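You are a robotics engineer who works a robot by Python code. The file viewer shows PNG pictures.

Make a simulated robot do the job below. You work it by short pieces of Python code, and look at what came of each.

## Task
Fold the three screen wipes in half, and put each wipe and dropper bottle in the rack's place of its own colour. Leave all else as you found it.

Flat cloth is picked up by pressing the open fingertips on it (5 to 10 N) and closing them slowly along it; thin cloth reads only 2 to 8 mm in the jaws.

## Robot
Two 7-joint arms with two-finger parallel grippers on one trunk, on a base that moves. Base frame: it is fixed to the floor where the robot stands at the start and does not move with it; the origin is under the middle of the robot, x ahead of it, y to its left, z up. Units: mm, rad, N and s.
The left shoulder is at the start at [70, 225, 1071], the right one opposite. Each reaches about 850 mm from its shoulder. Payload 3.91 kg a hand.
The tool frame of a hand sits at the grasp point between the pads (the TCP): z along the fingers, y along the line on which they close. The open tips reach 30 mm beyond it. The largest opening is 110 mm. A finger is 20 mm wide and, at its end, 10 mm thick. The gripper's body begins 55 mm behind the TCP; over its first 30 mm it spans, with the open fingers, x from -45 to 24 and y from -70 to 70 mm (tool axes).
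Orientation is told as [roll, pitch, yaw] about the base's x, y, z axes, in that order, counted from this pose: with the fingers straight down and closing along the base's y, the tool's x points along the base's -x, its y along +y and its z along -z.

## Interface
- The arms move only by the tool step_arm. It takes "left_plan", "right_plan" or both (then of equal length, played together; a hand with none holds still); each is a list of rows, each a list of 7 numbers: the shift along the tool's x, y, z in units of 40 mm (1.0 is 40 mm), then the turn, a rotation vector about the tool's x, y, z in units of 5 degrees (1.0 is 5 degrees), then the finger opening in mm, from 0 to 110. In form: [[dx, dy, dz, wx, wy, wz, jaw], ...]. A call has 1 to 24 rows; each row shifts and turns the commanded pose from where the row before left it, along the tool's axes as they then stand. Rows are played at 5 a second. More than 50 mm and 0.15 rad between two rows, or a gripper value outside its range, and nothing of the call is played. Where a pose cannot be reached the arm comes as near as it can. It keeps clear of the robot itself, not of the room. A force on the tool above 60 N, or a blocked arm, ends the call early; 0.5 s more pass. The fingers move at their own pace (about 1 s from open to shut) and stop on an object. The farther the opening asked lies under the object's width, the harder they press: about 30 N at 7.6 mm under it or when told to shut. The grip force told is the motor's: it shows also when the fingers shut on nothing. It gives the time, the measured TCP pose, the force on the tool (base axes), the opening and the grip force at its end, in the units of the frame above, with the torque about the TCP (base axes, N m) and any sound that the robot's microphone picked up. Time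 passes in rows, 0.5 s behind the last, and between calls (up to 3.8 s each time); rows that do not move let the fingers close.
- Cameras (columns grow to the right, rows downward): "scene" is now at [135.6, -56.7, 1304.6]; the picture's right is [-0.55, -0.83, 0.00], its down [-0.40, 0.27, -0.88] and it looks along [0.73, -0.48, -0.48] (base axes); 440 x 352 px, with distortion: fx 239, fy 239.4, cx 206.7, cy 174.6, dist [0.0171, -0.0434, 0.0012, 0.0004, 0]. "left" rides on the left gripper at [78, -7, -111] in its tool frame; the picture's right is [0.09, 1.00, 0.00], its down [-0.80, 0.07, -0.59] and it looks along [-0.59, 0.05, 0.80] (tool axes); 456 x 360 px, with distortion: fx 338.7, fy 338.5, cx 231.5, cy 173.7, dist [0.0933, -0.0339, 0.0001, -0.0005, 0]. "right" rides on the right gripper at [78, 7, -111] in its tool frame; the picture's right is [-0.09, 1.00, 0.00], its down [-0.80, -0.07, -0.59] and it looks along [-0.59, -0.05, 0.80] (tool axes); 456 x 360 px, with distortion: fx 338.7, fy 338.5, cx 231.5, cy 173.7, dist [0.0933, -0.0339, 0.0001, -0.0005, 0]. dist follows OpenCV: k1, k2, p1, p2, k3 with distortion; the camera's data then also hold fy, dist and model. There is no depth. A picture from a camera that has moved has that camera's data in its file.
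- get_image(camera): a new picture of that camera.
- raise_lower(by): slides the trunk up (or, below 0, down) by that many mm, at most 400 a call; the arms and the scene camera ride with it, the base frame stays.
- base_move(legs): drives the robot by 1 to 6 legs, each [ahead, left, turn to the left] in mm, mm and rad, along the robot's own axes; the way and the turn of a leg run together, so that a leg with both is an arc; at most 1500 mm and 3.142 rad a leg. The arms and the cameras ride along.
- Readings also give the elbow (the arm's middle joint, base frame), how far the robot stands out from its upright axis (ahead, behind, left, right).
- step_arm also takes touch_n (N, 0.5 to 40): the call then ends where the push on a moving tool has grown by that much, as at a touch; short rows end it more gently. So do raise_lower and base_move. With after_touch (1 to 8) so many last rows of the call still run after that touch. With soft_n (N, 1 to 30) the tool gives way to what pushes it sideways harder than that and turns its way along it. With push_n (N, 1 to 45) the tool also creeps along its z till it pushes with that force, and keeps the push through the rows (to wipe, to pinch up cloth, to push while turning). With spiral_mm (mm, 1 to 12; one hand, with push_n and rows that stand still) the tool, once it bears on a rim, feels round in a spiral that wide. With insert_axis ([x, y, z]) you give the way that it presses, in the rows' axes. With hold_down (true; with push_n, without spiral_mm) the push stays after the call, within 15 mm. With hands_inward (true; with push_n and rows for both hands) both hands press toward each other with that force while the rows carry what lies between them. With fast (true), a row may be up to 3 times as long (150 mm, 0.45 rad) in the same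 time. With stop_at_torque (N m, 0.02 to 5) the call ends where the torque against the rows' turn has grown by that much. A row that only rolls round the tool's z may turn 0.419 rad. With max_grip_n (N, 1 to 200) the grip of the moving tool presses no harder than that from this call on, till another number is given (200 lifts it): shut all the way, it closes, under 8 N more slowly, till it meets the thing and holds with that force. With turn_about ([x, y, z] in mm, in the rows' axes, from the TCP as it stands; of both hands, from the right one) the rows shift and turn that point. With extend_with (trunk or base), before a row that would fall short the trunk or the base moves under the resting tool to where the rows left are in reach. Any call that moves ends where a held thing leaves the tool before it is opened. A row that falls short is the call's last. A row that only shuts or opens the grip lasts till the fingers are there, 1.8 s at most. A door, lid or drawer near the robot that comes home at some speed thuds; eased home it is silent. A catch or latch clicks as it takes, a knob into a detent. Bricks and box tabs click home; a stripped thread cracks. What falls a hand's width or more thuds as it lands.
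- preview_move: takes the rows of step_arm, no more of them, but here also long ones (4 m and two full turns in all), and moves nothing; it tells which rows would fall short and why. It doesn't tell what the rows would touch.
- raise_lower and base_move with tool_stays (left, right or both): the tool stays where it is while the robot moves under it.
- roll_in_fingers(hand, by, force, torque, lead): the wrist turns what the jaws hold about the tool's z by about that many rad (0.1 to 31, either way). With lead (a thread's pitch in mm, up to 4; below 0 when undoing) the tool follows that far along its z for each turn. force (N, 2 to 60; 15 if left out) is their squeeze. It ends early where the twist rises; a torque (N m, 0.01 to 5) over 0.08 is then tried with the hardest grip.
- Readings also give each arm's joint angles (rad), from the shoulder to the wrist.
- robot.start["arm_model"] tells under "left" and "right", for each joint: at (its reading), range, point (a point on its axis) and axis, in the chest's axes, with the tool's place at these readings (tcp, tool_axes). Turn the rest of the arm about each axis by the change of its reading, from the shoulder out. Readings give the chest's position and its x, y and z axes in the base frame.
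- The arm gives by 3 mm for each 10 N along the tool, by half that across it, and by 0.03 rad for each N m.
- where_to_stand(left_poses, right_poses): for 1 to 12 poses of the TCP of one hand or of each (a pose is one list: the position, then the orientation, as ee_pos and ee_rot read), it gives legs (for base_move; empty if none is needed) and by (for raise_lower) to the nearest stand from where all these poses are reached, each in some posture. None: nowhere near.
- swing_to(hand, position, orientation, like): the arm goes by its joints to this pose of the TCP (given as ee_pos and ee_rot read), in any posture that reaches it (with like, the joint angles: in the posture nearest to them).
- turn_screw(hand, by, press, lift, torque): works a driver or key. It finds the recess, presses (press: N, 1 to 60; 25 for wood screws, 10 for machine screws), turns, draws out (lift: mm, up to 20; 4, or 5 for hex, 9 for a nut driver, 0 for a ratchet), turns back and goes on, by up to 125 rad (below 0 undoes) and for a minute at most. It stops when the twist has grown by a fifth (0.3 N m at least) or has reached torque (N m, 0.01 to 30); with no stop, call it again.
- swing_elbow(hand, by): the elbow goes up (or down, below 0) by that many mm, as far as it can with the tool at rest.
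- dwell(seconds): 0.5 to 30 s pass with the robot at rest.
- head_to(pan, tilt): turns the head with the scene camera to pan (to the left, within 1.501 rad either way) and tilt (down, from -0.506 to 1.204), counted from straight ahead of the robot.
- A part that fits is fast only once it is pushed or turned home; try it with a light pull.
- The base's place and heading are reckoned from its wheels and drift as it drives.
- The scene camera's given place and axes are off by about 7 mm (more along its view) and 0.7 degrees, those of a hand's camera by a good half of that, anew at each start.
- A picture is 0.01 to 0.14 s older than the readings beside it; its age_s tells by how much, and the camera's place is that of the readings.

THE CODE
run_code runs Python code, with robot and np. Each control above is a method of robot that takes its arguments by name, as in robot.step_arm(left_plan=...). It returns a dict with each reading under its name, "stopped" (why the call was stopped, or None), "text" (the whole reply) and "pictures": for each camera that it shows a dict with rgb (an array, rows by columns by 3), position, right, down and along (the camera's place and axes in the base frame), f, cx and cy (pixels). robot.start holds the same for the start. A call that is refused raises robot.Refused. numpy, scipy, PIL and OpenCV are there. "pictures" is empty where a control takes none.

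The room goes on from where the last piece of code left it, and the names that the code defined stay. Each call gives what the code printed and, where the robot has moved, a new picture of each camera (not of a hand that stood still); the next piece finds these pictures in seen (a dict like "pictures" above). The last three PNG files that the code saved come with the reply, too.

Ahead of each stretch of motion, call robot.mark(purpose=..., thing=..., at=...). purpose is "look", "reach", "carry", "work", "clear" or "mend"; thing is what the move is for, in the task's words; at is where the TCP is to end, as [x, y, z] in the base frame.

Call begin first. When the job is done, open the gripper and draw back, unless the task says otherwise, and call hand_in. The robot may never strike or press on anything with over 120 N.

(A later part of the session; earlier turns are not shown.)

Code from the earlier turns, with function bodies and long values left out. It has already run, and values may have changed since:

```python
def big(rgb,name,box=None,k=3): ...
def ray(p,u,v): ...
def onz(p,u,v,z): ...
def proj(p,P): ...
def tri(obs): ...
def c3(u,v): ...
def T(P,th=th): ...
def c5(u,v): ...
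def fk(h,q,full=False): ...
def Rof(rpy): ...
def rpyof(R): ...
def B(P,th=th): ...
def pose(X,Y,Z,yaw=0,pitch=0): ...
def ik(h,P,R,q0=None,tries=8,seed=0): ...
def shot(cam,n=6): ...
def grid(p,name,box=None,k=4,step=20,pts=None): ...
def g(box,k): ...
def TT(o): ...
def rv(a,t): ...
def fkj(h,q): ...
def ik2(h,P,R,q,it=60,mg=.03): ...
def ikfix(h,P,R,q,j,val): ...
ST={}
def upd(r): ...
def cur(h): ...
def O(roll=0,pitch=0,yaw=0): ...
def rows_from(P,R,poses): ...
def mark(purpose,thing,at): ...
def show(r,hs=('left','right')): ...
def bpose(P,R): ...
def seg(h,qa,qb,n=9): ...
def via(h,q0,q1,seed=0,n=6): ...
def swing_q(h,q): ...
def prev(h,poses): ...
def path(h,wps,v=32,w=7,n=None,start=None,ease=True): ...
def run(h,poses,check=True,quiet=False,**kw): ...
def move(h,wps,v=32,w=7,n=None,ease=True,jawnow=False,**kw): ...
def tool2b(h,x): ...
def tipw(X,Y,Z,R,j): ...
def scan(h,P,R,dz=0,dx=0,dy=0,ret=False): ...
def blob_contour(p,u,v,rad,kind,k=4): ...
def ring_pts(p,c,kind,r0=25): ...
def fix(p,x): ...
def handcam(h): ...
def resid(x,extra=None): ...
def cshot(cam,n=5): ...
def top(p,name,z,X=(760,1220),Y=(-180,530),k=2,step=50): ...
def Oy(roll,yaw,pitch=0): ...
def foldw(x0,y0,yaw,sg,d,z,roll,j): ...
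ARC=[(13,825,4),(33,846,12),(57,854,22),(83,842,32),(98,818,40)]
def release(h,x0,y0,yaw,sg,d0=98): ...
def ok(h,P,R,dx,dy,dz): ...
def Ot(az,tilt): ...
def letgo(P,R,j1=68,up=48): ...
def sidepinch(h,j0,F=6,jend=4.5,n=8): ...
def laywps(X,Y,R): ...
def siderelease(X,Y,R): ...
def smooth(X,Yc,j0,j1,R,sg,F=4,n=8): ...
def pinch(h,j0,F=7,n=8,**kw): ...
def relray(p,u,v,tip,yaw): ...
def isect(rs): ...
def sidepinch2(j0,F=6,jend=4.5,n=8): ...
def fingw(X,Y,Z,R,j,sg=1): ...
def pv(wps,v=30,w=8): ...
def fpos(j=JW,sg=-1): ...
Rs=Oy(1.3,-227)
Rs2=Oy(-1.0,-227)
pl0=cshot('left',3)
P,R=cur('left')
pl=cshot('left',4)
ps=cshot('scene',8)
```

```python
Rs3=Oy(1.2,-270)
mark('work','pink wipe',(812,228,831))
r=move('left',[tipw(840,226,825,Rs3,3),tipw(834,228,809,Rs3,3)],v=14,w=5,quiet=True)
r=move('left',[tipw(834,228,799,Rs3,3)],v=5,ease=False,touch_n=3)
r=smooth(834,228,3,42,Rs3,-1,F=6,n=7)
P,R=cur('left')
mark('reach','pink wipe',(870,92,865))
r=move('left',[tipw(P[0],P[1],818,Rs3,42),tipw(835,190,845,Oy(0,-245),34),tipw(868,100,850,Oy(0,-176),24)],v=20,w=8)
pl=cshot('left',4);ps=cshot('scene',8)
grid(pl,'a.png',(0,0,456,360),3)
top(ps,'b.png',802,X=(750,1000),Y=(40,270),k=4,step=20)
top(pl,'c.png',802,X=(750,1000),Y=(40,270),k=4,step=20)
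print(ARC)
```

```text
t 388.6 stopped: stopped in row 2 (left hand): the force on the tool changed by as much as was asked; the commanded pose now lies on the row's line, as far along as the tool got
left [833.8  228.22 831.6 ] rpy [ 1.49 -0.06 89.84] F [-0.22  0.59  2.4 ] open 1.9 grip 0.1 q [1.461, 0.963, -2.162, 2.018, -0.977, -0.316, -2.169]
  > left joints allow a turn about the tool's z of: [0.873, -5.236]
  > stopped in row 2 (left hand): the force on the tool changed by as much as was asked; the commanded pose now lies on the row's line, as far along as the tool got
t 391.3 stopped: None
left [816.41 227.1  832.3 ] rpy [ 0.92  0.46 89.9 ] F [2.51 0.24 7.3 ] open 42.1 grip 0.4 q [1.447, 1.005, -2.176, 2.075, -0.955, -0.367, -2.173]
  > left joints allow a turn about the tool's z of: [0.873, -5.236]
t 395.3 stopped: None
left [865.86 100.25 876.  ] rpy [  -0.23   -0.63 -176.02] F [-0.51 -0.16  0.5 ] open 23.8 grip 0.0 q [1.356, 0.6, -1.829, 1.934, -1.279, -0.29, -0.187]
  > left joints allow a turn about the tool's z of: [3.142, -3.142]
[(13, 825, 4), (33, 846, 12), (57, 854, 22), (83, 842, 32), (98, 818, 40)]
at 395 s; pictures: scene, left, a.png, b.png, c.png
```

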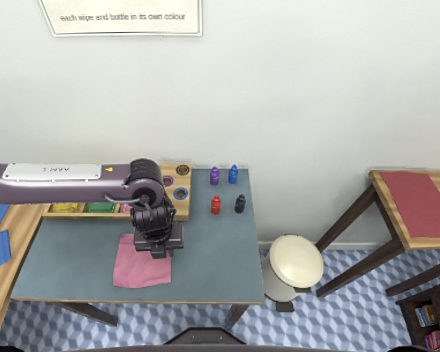

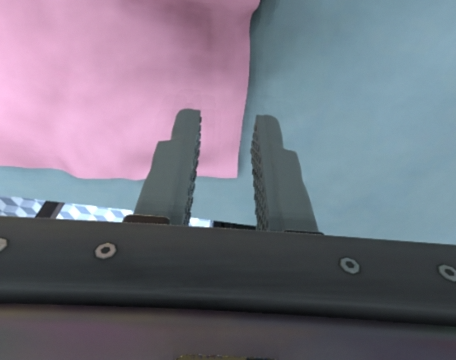

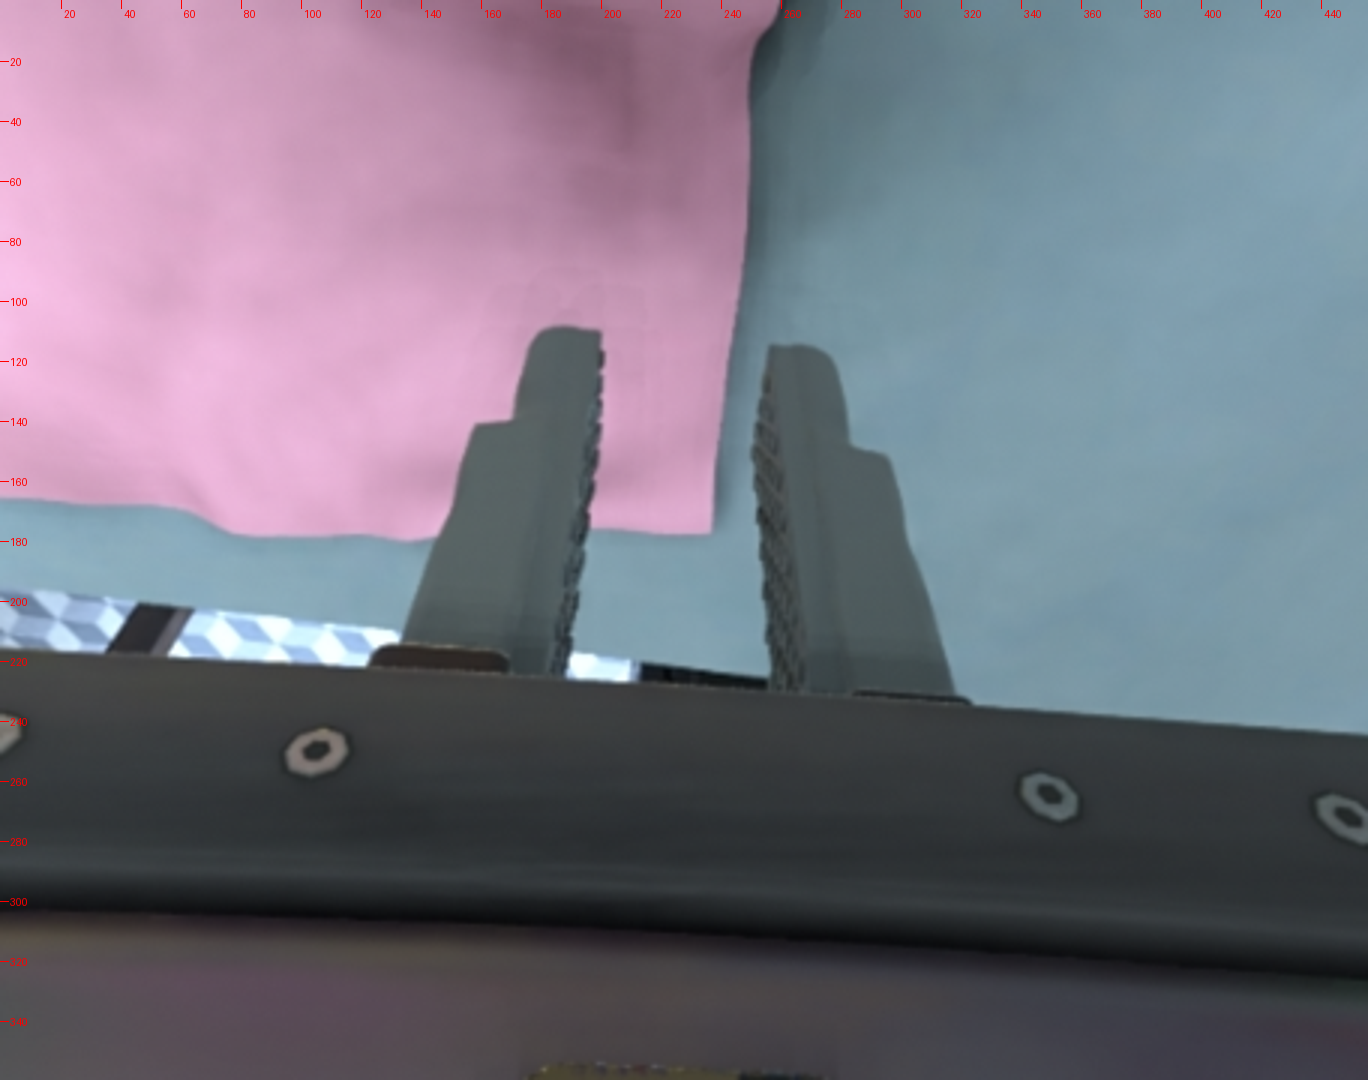

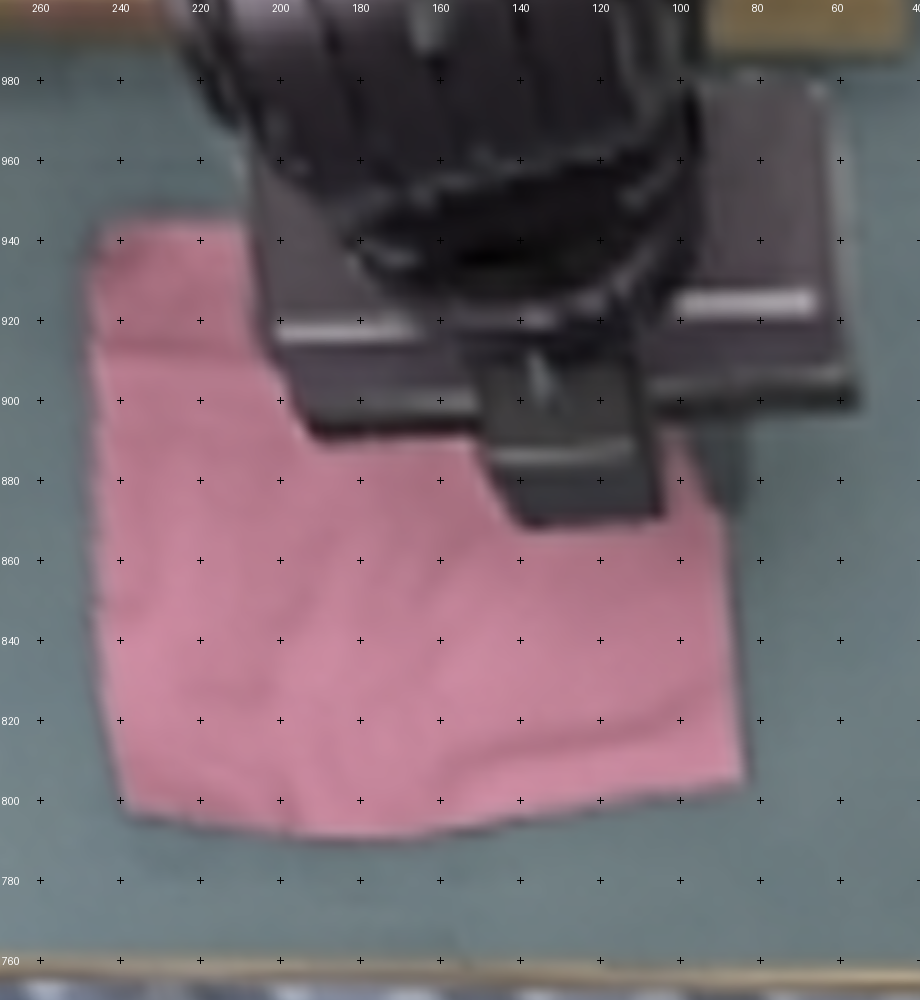

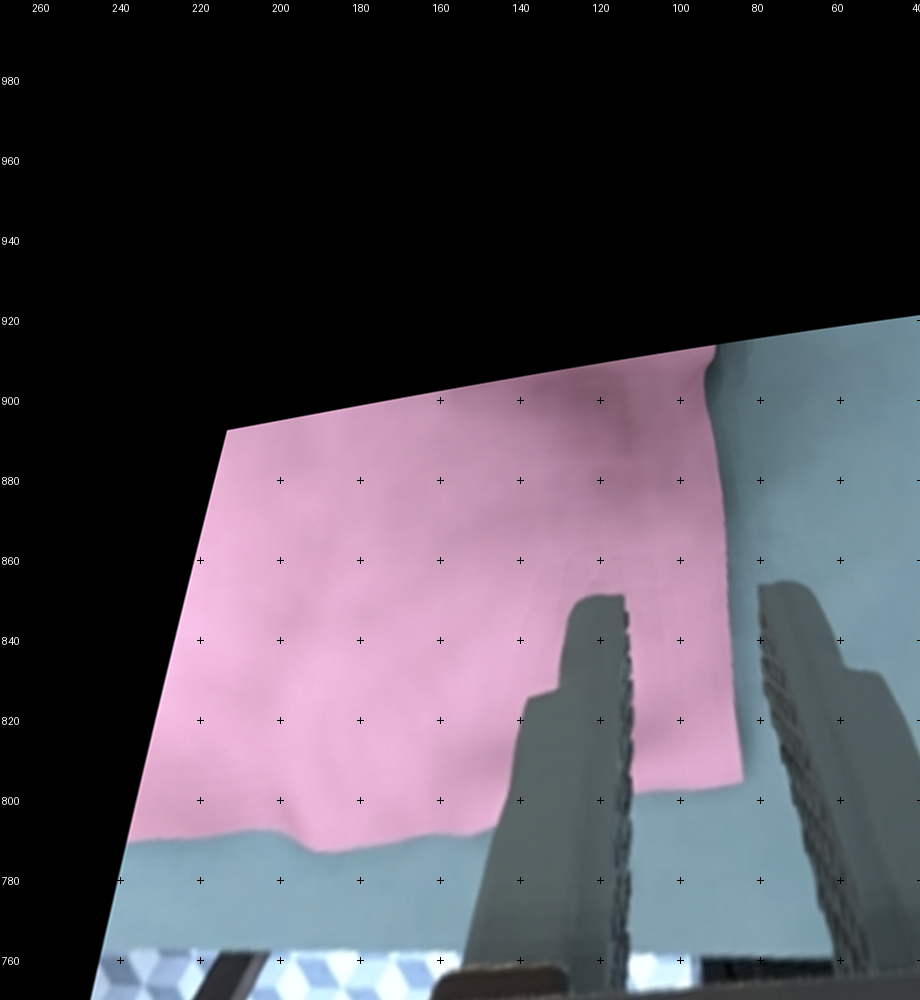

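```python
Rp=Oy(-1.5,-175.3)
r=move('left',[tipw(878,101.5,828,Rp,34),tipw(880,101.5,811,Rp,34)],v=14,w=5,quiet=True)
P,R=cur('left');print(P+30*R[:,2])
pl=cshot('left',3);top(pl,'c.png',802,X=(820,950),Y=(50,170),k=6,step=10)
r=move('left',[tipw(880,101.5,799,Rp,34)],v=6,ease=False,touch_n=3)
r=sidepinch2(34)
pl=cshot('left',4)
grid(pl,'a.png',(0,0,456,360),3)
P,R=cur('left');print(P+30*R[:,2])
```

```text
[881.03 100.83 811.21]
t 398.1 stopped: stopped in row 3 (left hand): the force on the tool changed by as much as was asked; the commanded pose now lies on the row's line, as far along as the tool got
left [879.74 101.88 830.2 ] rpy [  -1.49    0.   -175.11] F [-0.2   0.09  1.2 ] open 34.3 grip 0.1 q [1.299, 0.543, -1.897, 1.789, -1.182, -0.337, -0.26]
  > left joints allow a turn about the tool's z of: [2.967, -3.316]
  > stopped in row 3 (left hand): the force on the tool changed by as much as was asked; the commanded pose now lies on the row's line, as far along as the tool got
t 401.1 stopped: None
left [879.66 113.55 831.9 ] rpy [  -1.49    0.11 -175.11] F [-0.6  -2.43  5.5 ] open 2.7 grip 13.2 q [1.3, 0.583, -1.902, 1.808, -1.173, -0.34, -0.283]
  > left joints allow a turn about the tool's z of: [2.967, -3.316]
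[879.66 114.33 801.91]
at 401 s; pictures: scene, left, c.png, a.png
```

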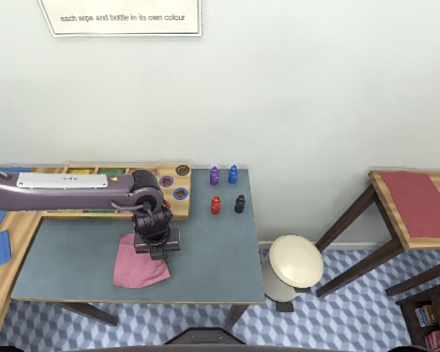

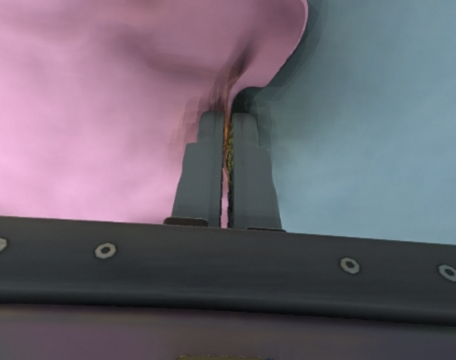

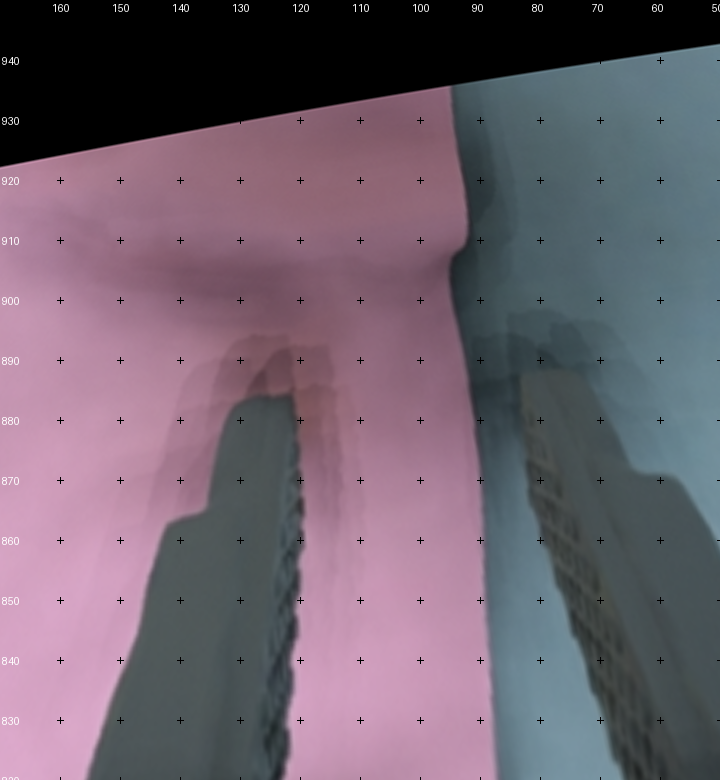

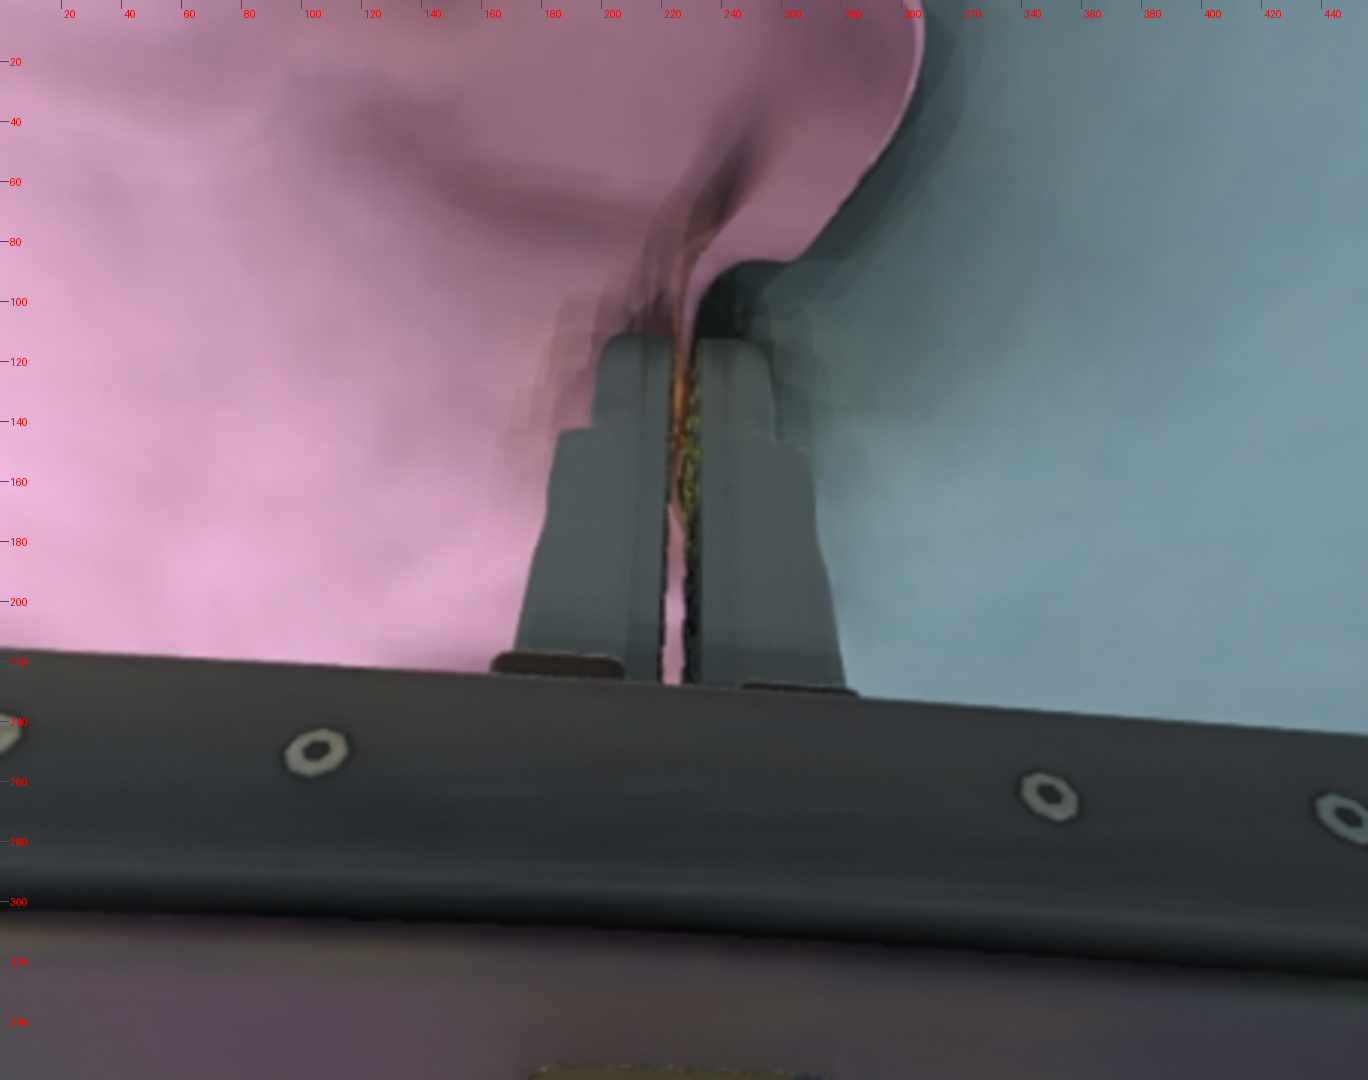

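```python
def fw(d,z,roll,j=0,dx=0): return tipw(879-0.082*d+dx,115.5+0.997*d,z,Oy(roll,-175.3),j)
mark('work','pink wipe',fw(98,818,40)[0])
r=move('left',[fw(*a) for a in ARC[:4]],v=12,w=5)
pl=cshot('left',4);ps=cshot('scene',8)
grid(pl,'a.png',(0,0,456,360),3)
grid(ps,'b.png',(85,200,185,300),10)
```

```text
t 405.1 stopped: None
left [869.67 215.51 864.5 ] rpy [  31.86    0.23 -175.34] F [0.39 0.32 0.1 ] open 2.4 grip 13.1 q [1.218, 1.297, -1.861, 1.951, -0.67, 0.134, -0.942]
  > left joints allow a turn about the tool's z of: [2.094, -4.014]
at 405 s; pictures: scene, left, a.png, b.png
```

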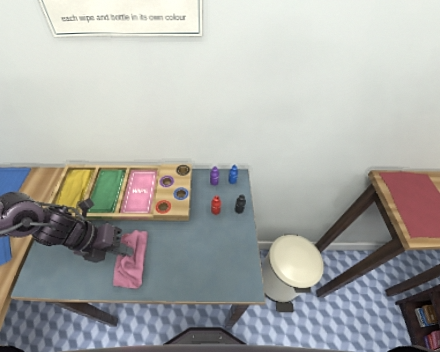

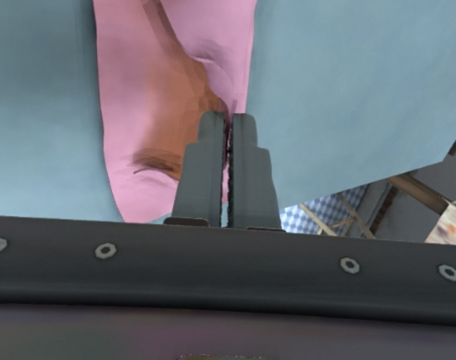

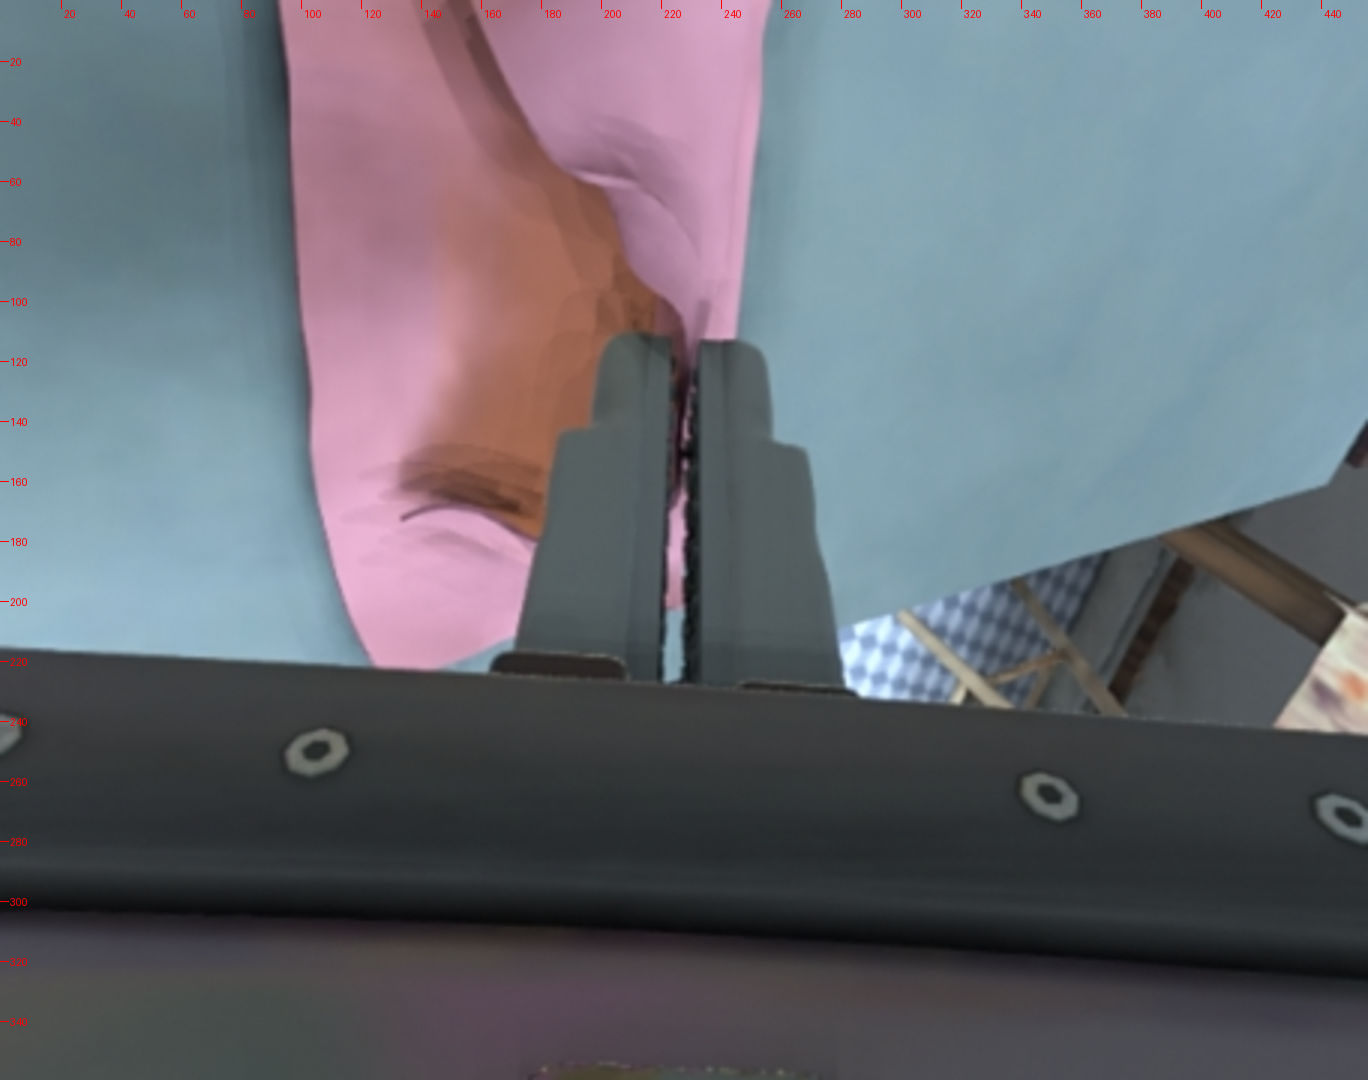

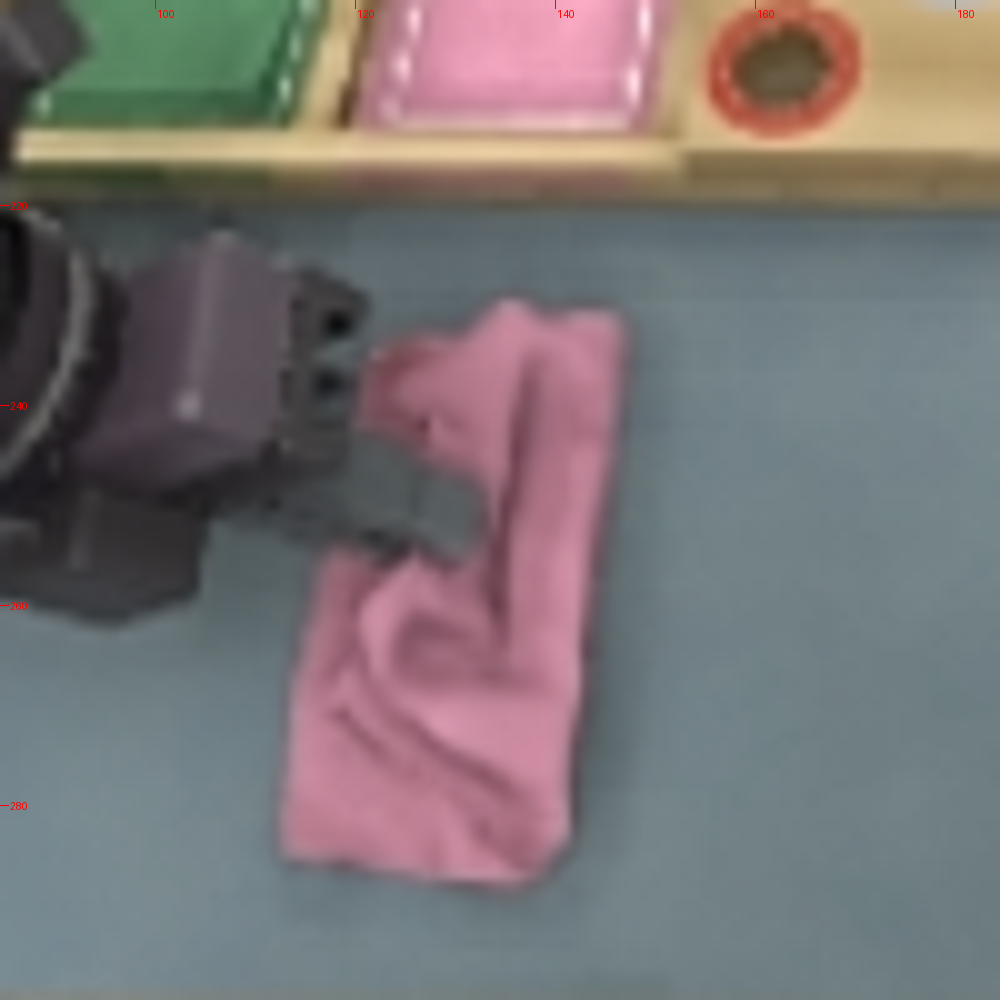

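```python
r=move('left',[fw(94,826,37),fw(100,811,40)],v=8,w=4)
pl0=cshot('left',3);grid(pl0,'b.png',(0,0,456,360),2)
mark('clear','pink wipe',(872,262,880))
ps1=[fw(100,811,40,6),fw(100,812,40,10),fw(106,812,40,10),fw(114,812,40,10),fw(122,813,40,10),fw(130,816,40,10),fw(138,826,38,10)]
ps2=path('left',[tipw(870,256,850,Oy(20,-150),8),tipw(870,222,850,Oy(0,-100),3)],v=18,w=8,start=ps1[-1],ease=False)
r=run('left',ps1+ps2)
pl=cshot('left',4);ps=cshot('scene',8)
grid(pl,'a.png',(0,0,456,360),3)
top(pl,'c.png',803,X=(770,970),Y=(130,280),k=5,step=20)
```

```text
t 407.1 stopped: None
left [869.41 233.09 832.4 ] rpy [  39.88    0.06 -175.39] F [-0.39 -0.32  0.1 ] open 2.4 grip 13.3 q [1.115, 1.286, -1.887, 1.792, -0.511, 0.337, -1.052]
  > left joints allow a turn about the tool's z of: [2.094, -4.014]
t 411.7 stopped: None
left [870.29 222.98 880.9 ] rpy [ -0.17  -0.11 -99.69] F [ 0.32  0.39 -0.6 ] open 11.6 grip 0.1 q [1.299, 1.023, -1.752, 2.019, -1.25, -0.302, 0.791]
  > left joints allow a turn about the tool's z of: [3.84, -2.269]
at 412 s; pictures: scene, left, b.png, a.png, c.png
```

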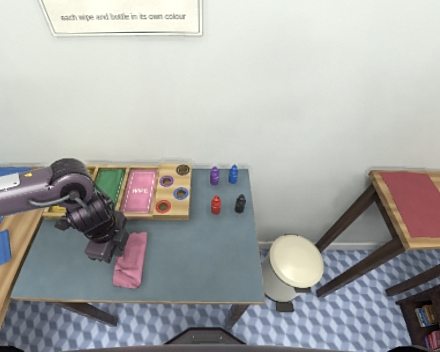

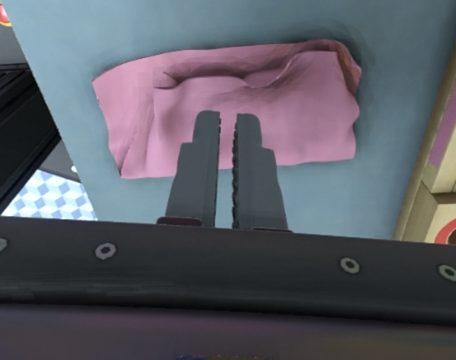

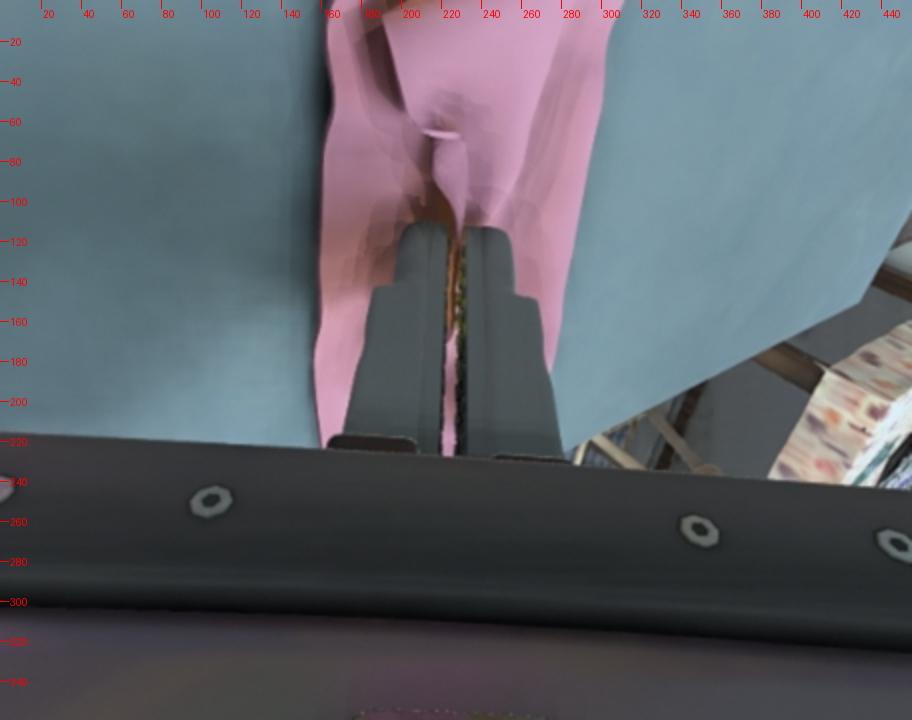

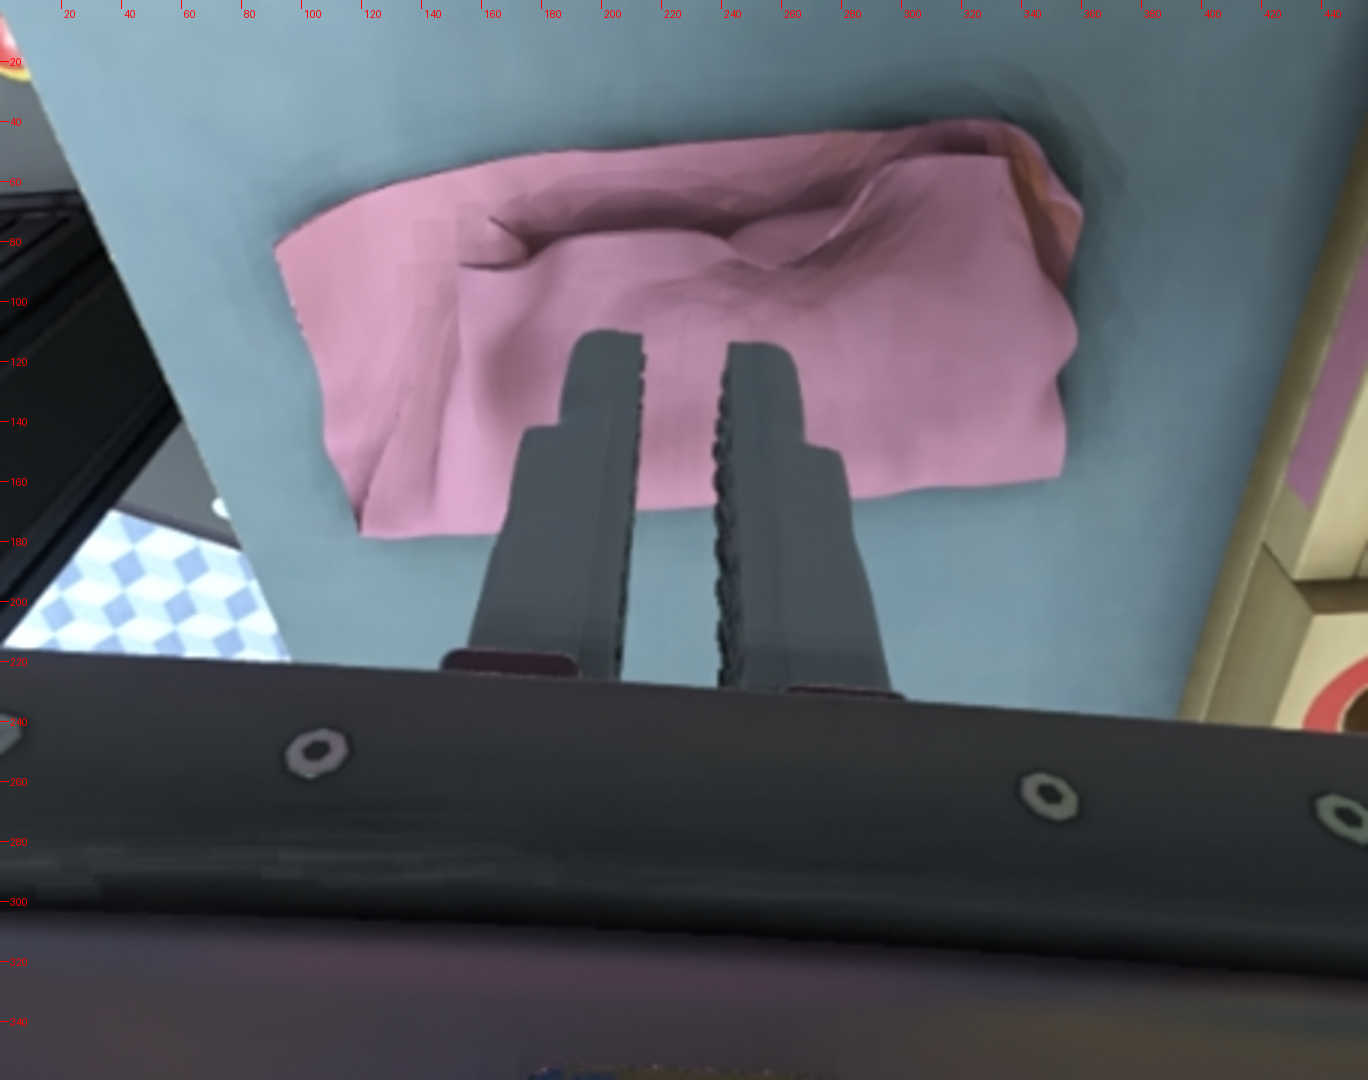

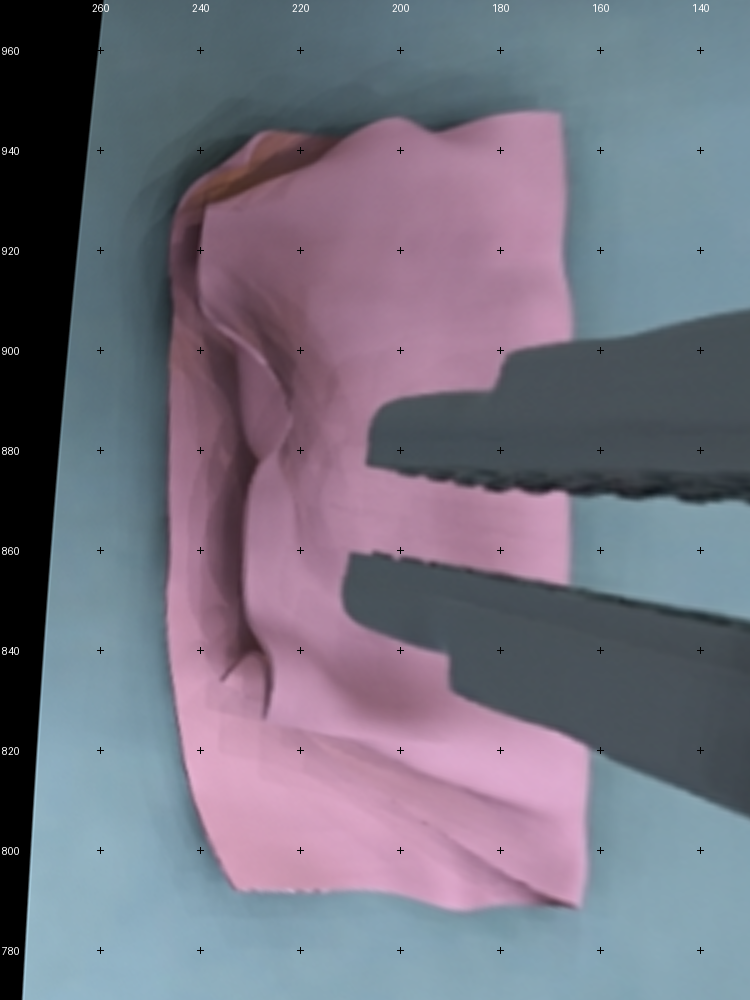

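```python
Rs=Oy(0.3,-90)
mark('work','pink wipe',(820,239,832))
r=move('left',[tipw(856,238,835,Oy(0,-94),3),tipw(846,245,826,Rs,3)],v=14,w=5)
pl1=cshot('left',5)
grid(pl1,'a.png',(110,20,290,160),7)
top(pl1,'c.png',804,X=(780,880),Y=(190,260),k=10,step=10)
```

```text
t 413.5 stopped: None
left [846.69 246.45 855.9 ] rpy [  0.17   0.   -89.9 ] F [-0.37 -0.17  0.8 ] open 2.6 grip 0.0 q [1.244, 1.112, -1.808, 2.042, -1.147, -0.367, 0.871]
  > left joints allow a turn about the tool's z of: [4.014, -2.094]
at 413 s; pictures: scene, left, a.png, c.png
```

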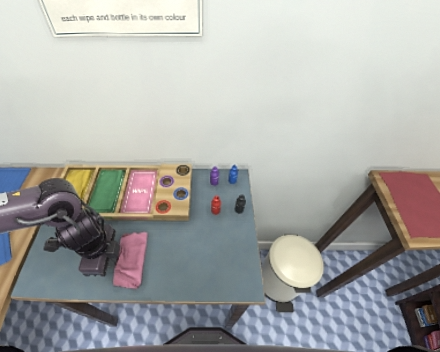

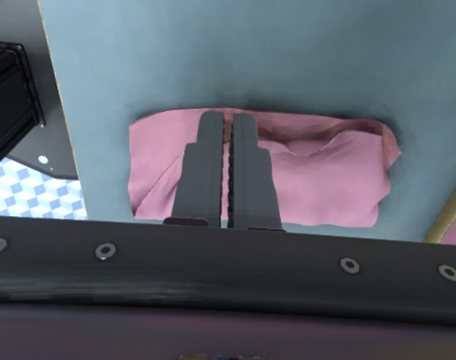

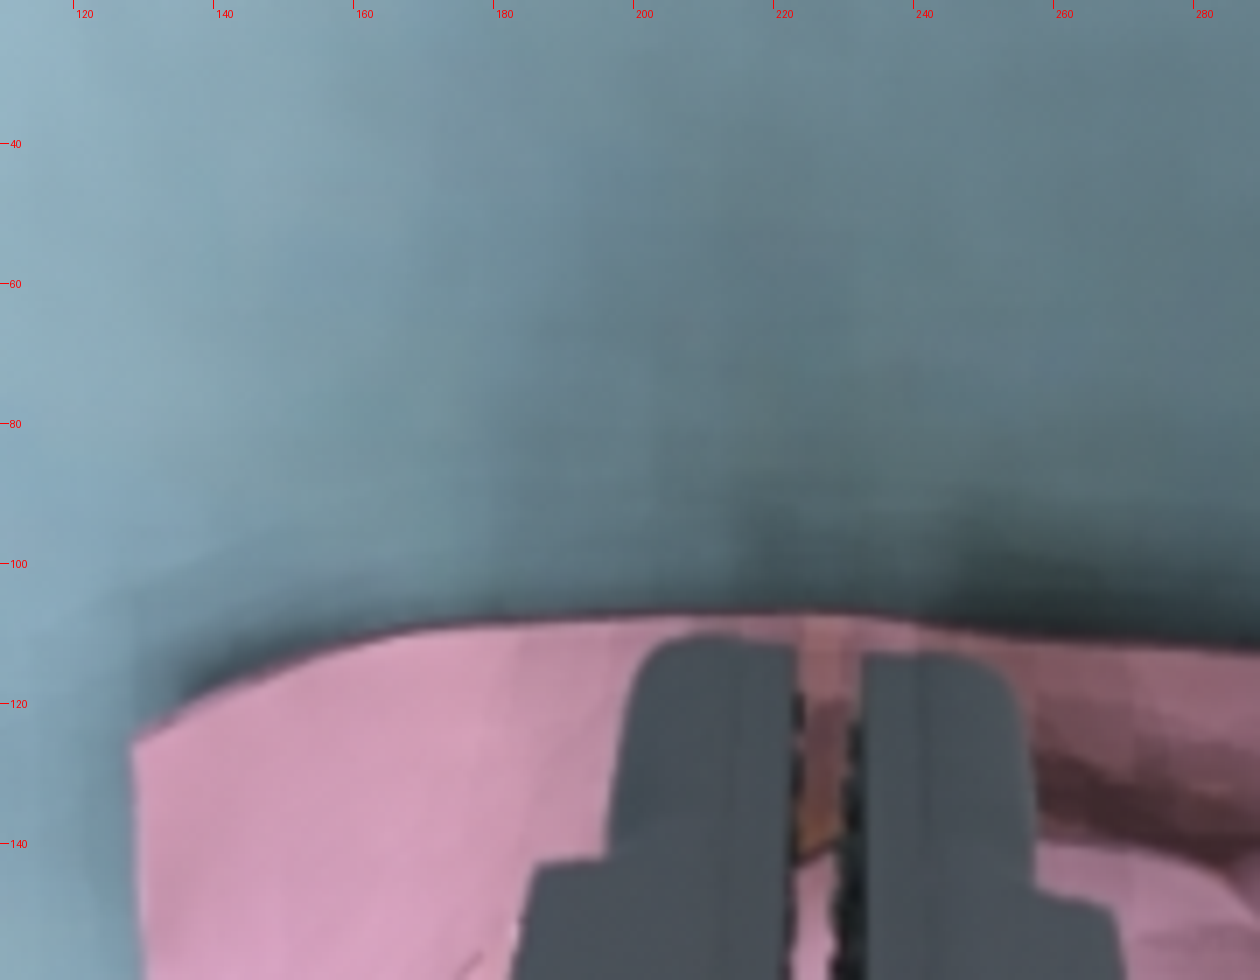

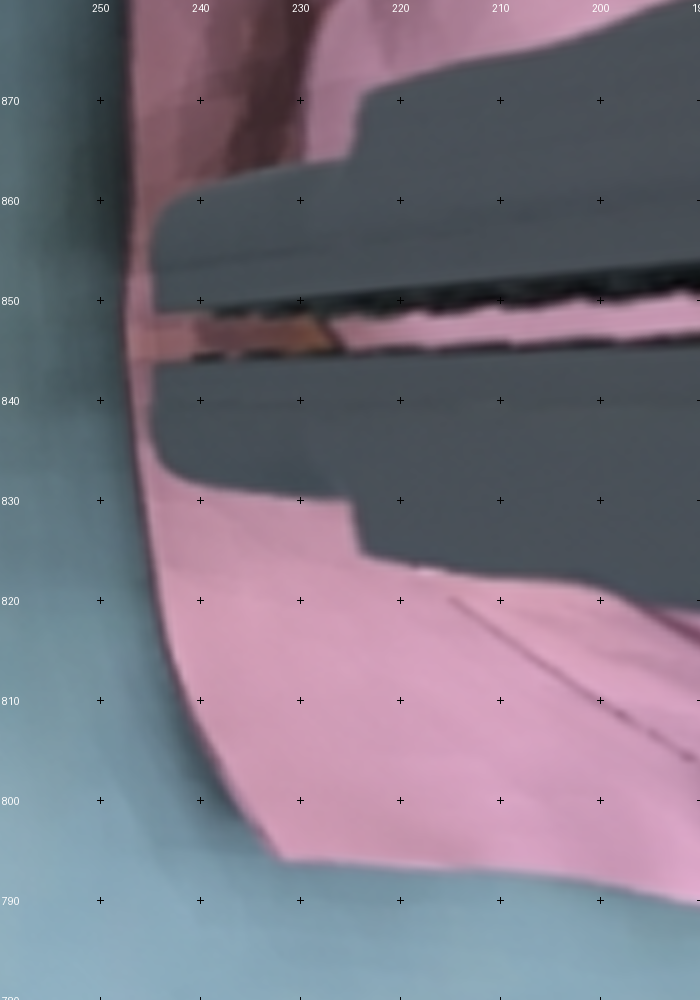

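```python
Rn=Oy(15,-104);JN=40
r=move('left',[fingw(822,230,826,Oy(8,-97),25,-1),fingw(812,225,814,Rn,JN,-1),fingw(814,224,808,Rn,JN,-1)],v=10,w=5,quiet=True);print(fpos(JN))
pl0=cshot('left',4);grid(pl0,'b.png',(100,40,330,220),5)
r=move('left',[fingw(828,223,807.5,Rn,JN,-1),fingw(841,221,807.5,Rn,JN,-1)],v=5,w=5);print(fpos(JN))
pl=cshot('left',4);grid(pl,'a.png',(100,40,330,220),5)
top(pl,'c.png',804,X=(780,900),Y=(170,260),k=8,step=10)
```

```text
[811.89 222.87 809.29]
t 418.1 stopped: None
left [854.09 216.76 841.  ] rpy [  15.3     0.17 -104.16] F [ 0.65  0.15 -0.1 ] open 39.6 grip 0.0 q [1.141, 1.175, -1.857, 2.136, -0.775, -0.628, 0.459]
  > left joints allow a turn about the tool's z of: [3.665, -2.618]
[843.08 219.64 806.79]
at 418 s; pictures: scene, left, b.png, a.png, c.png
```

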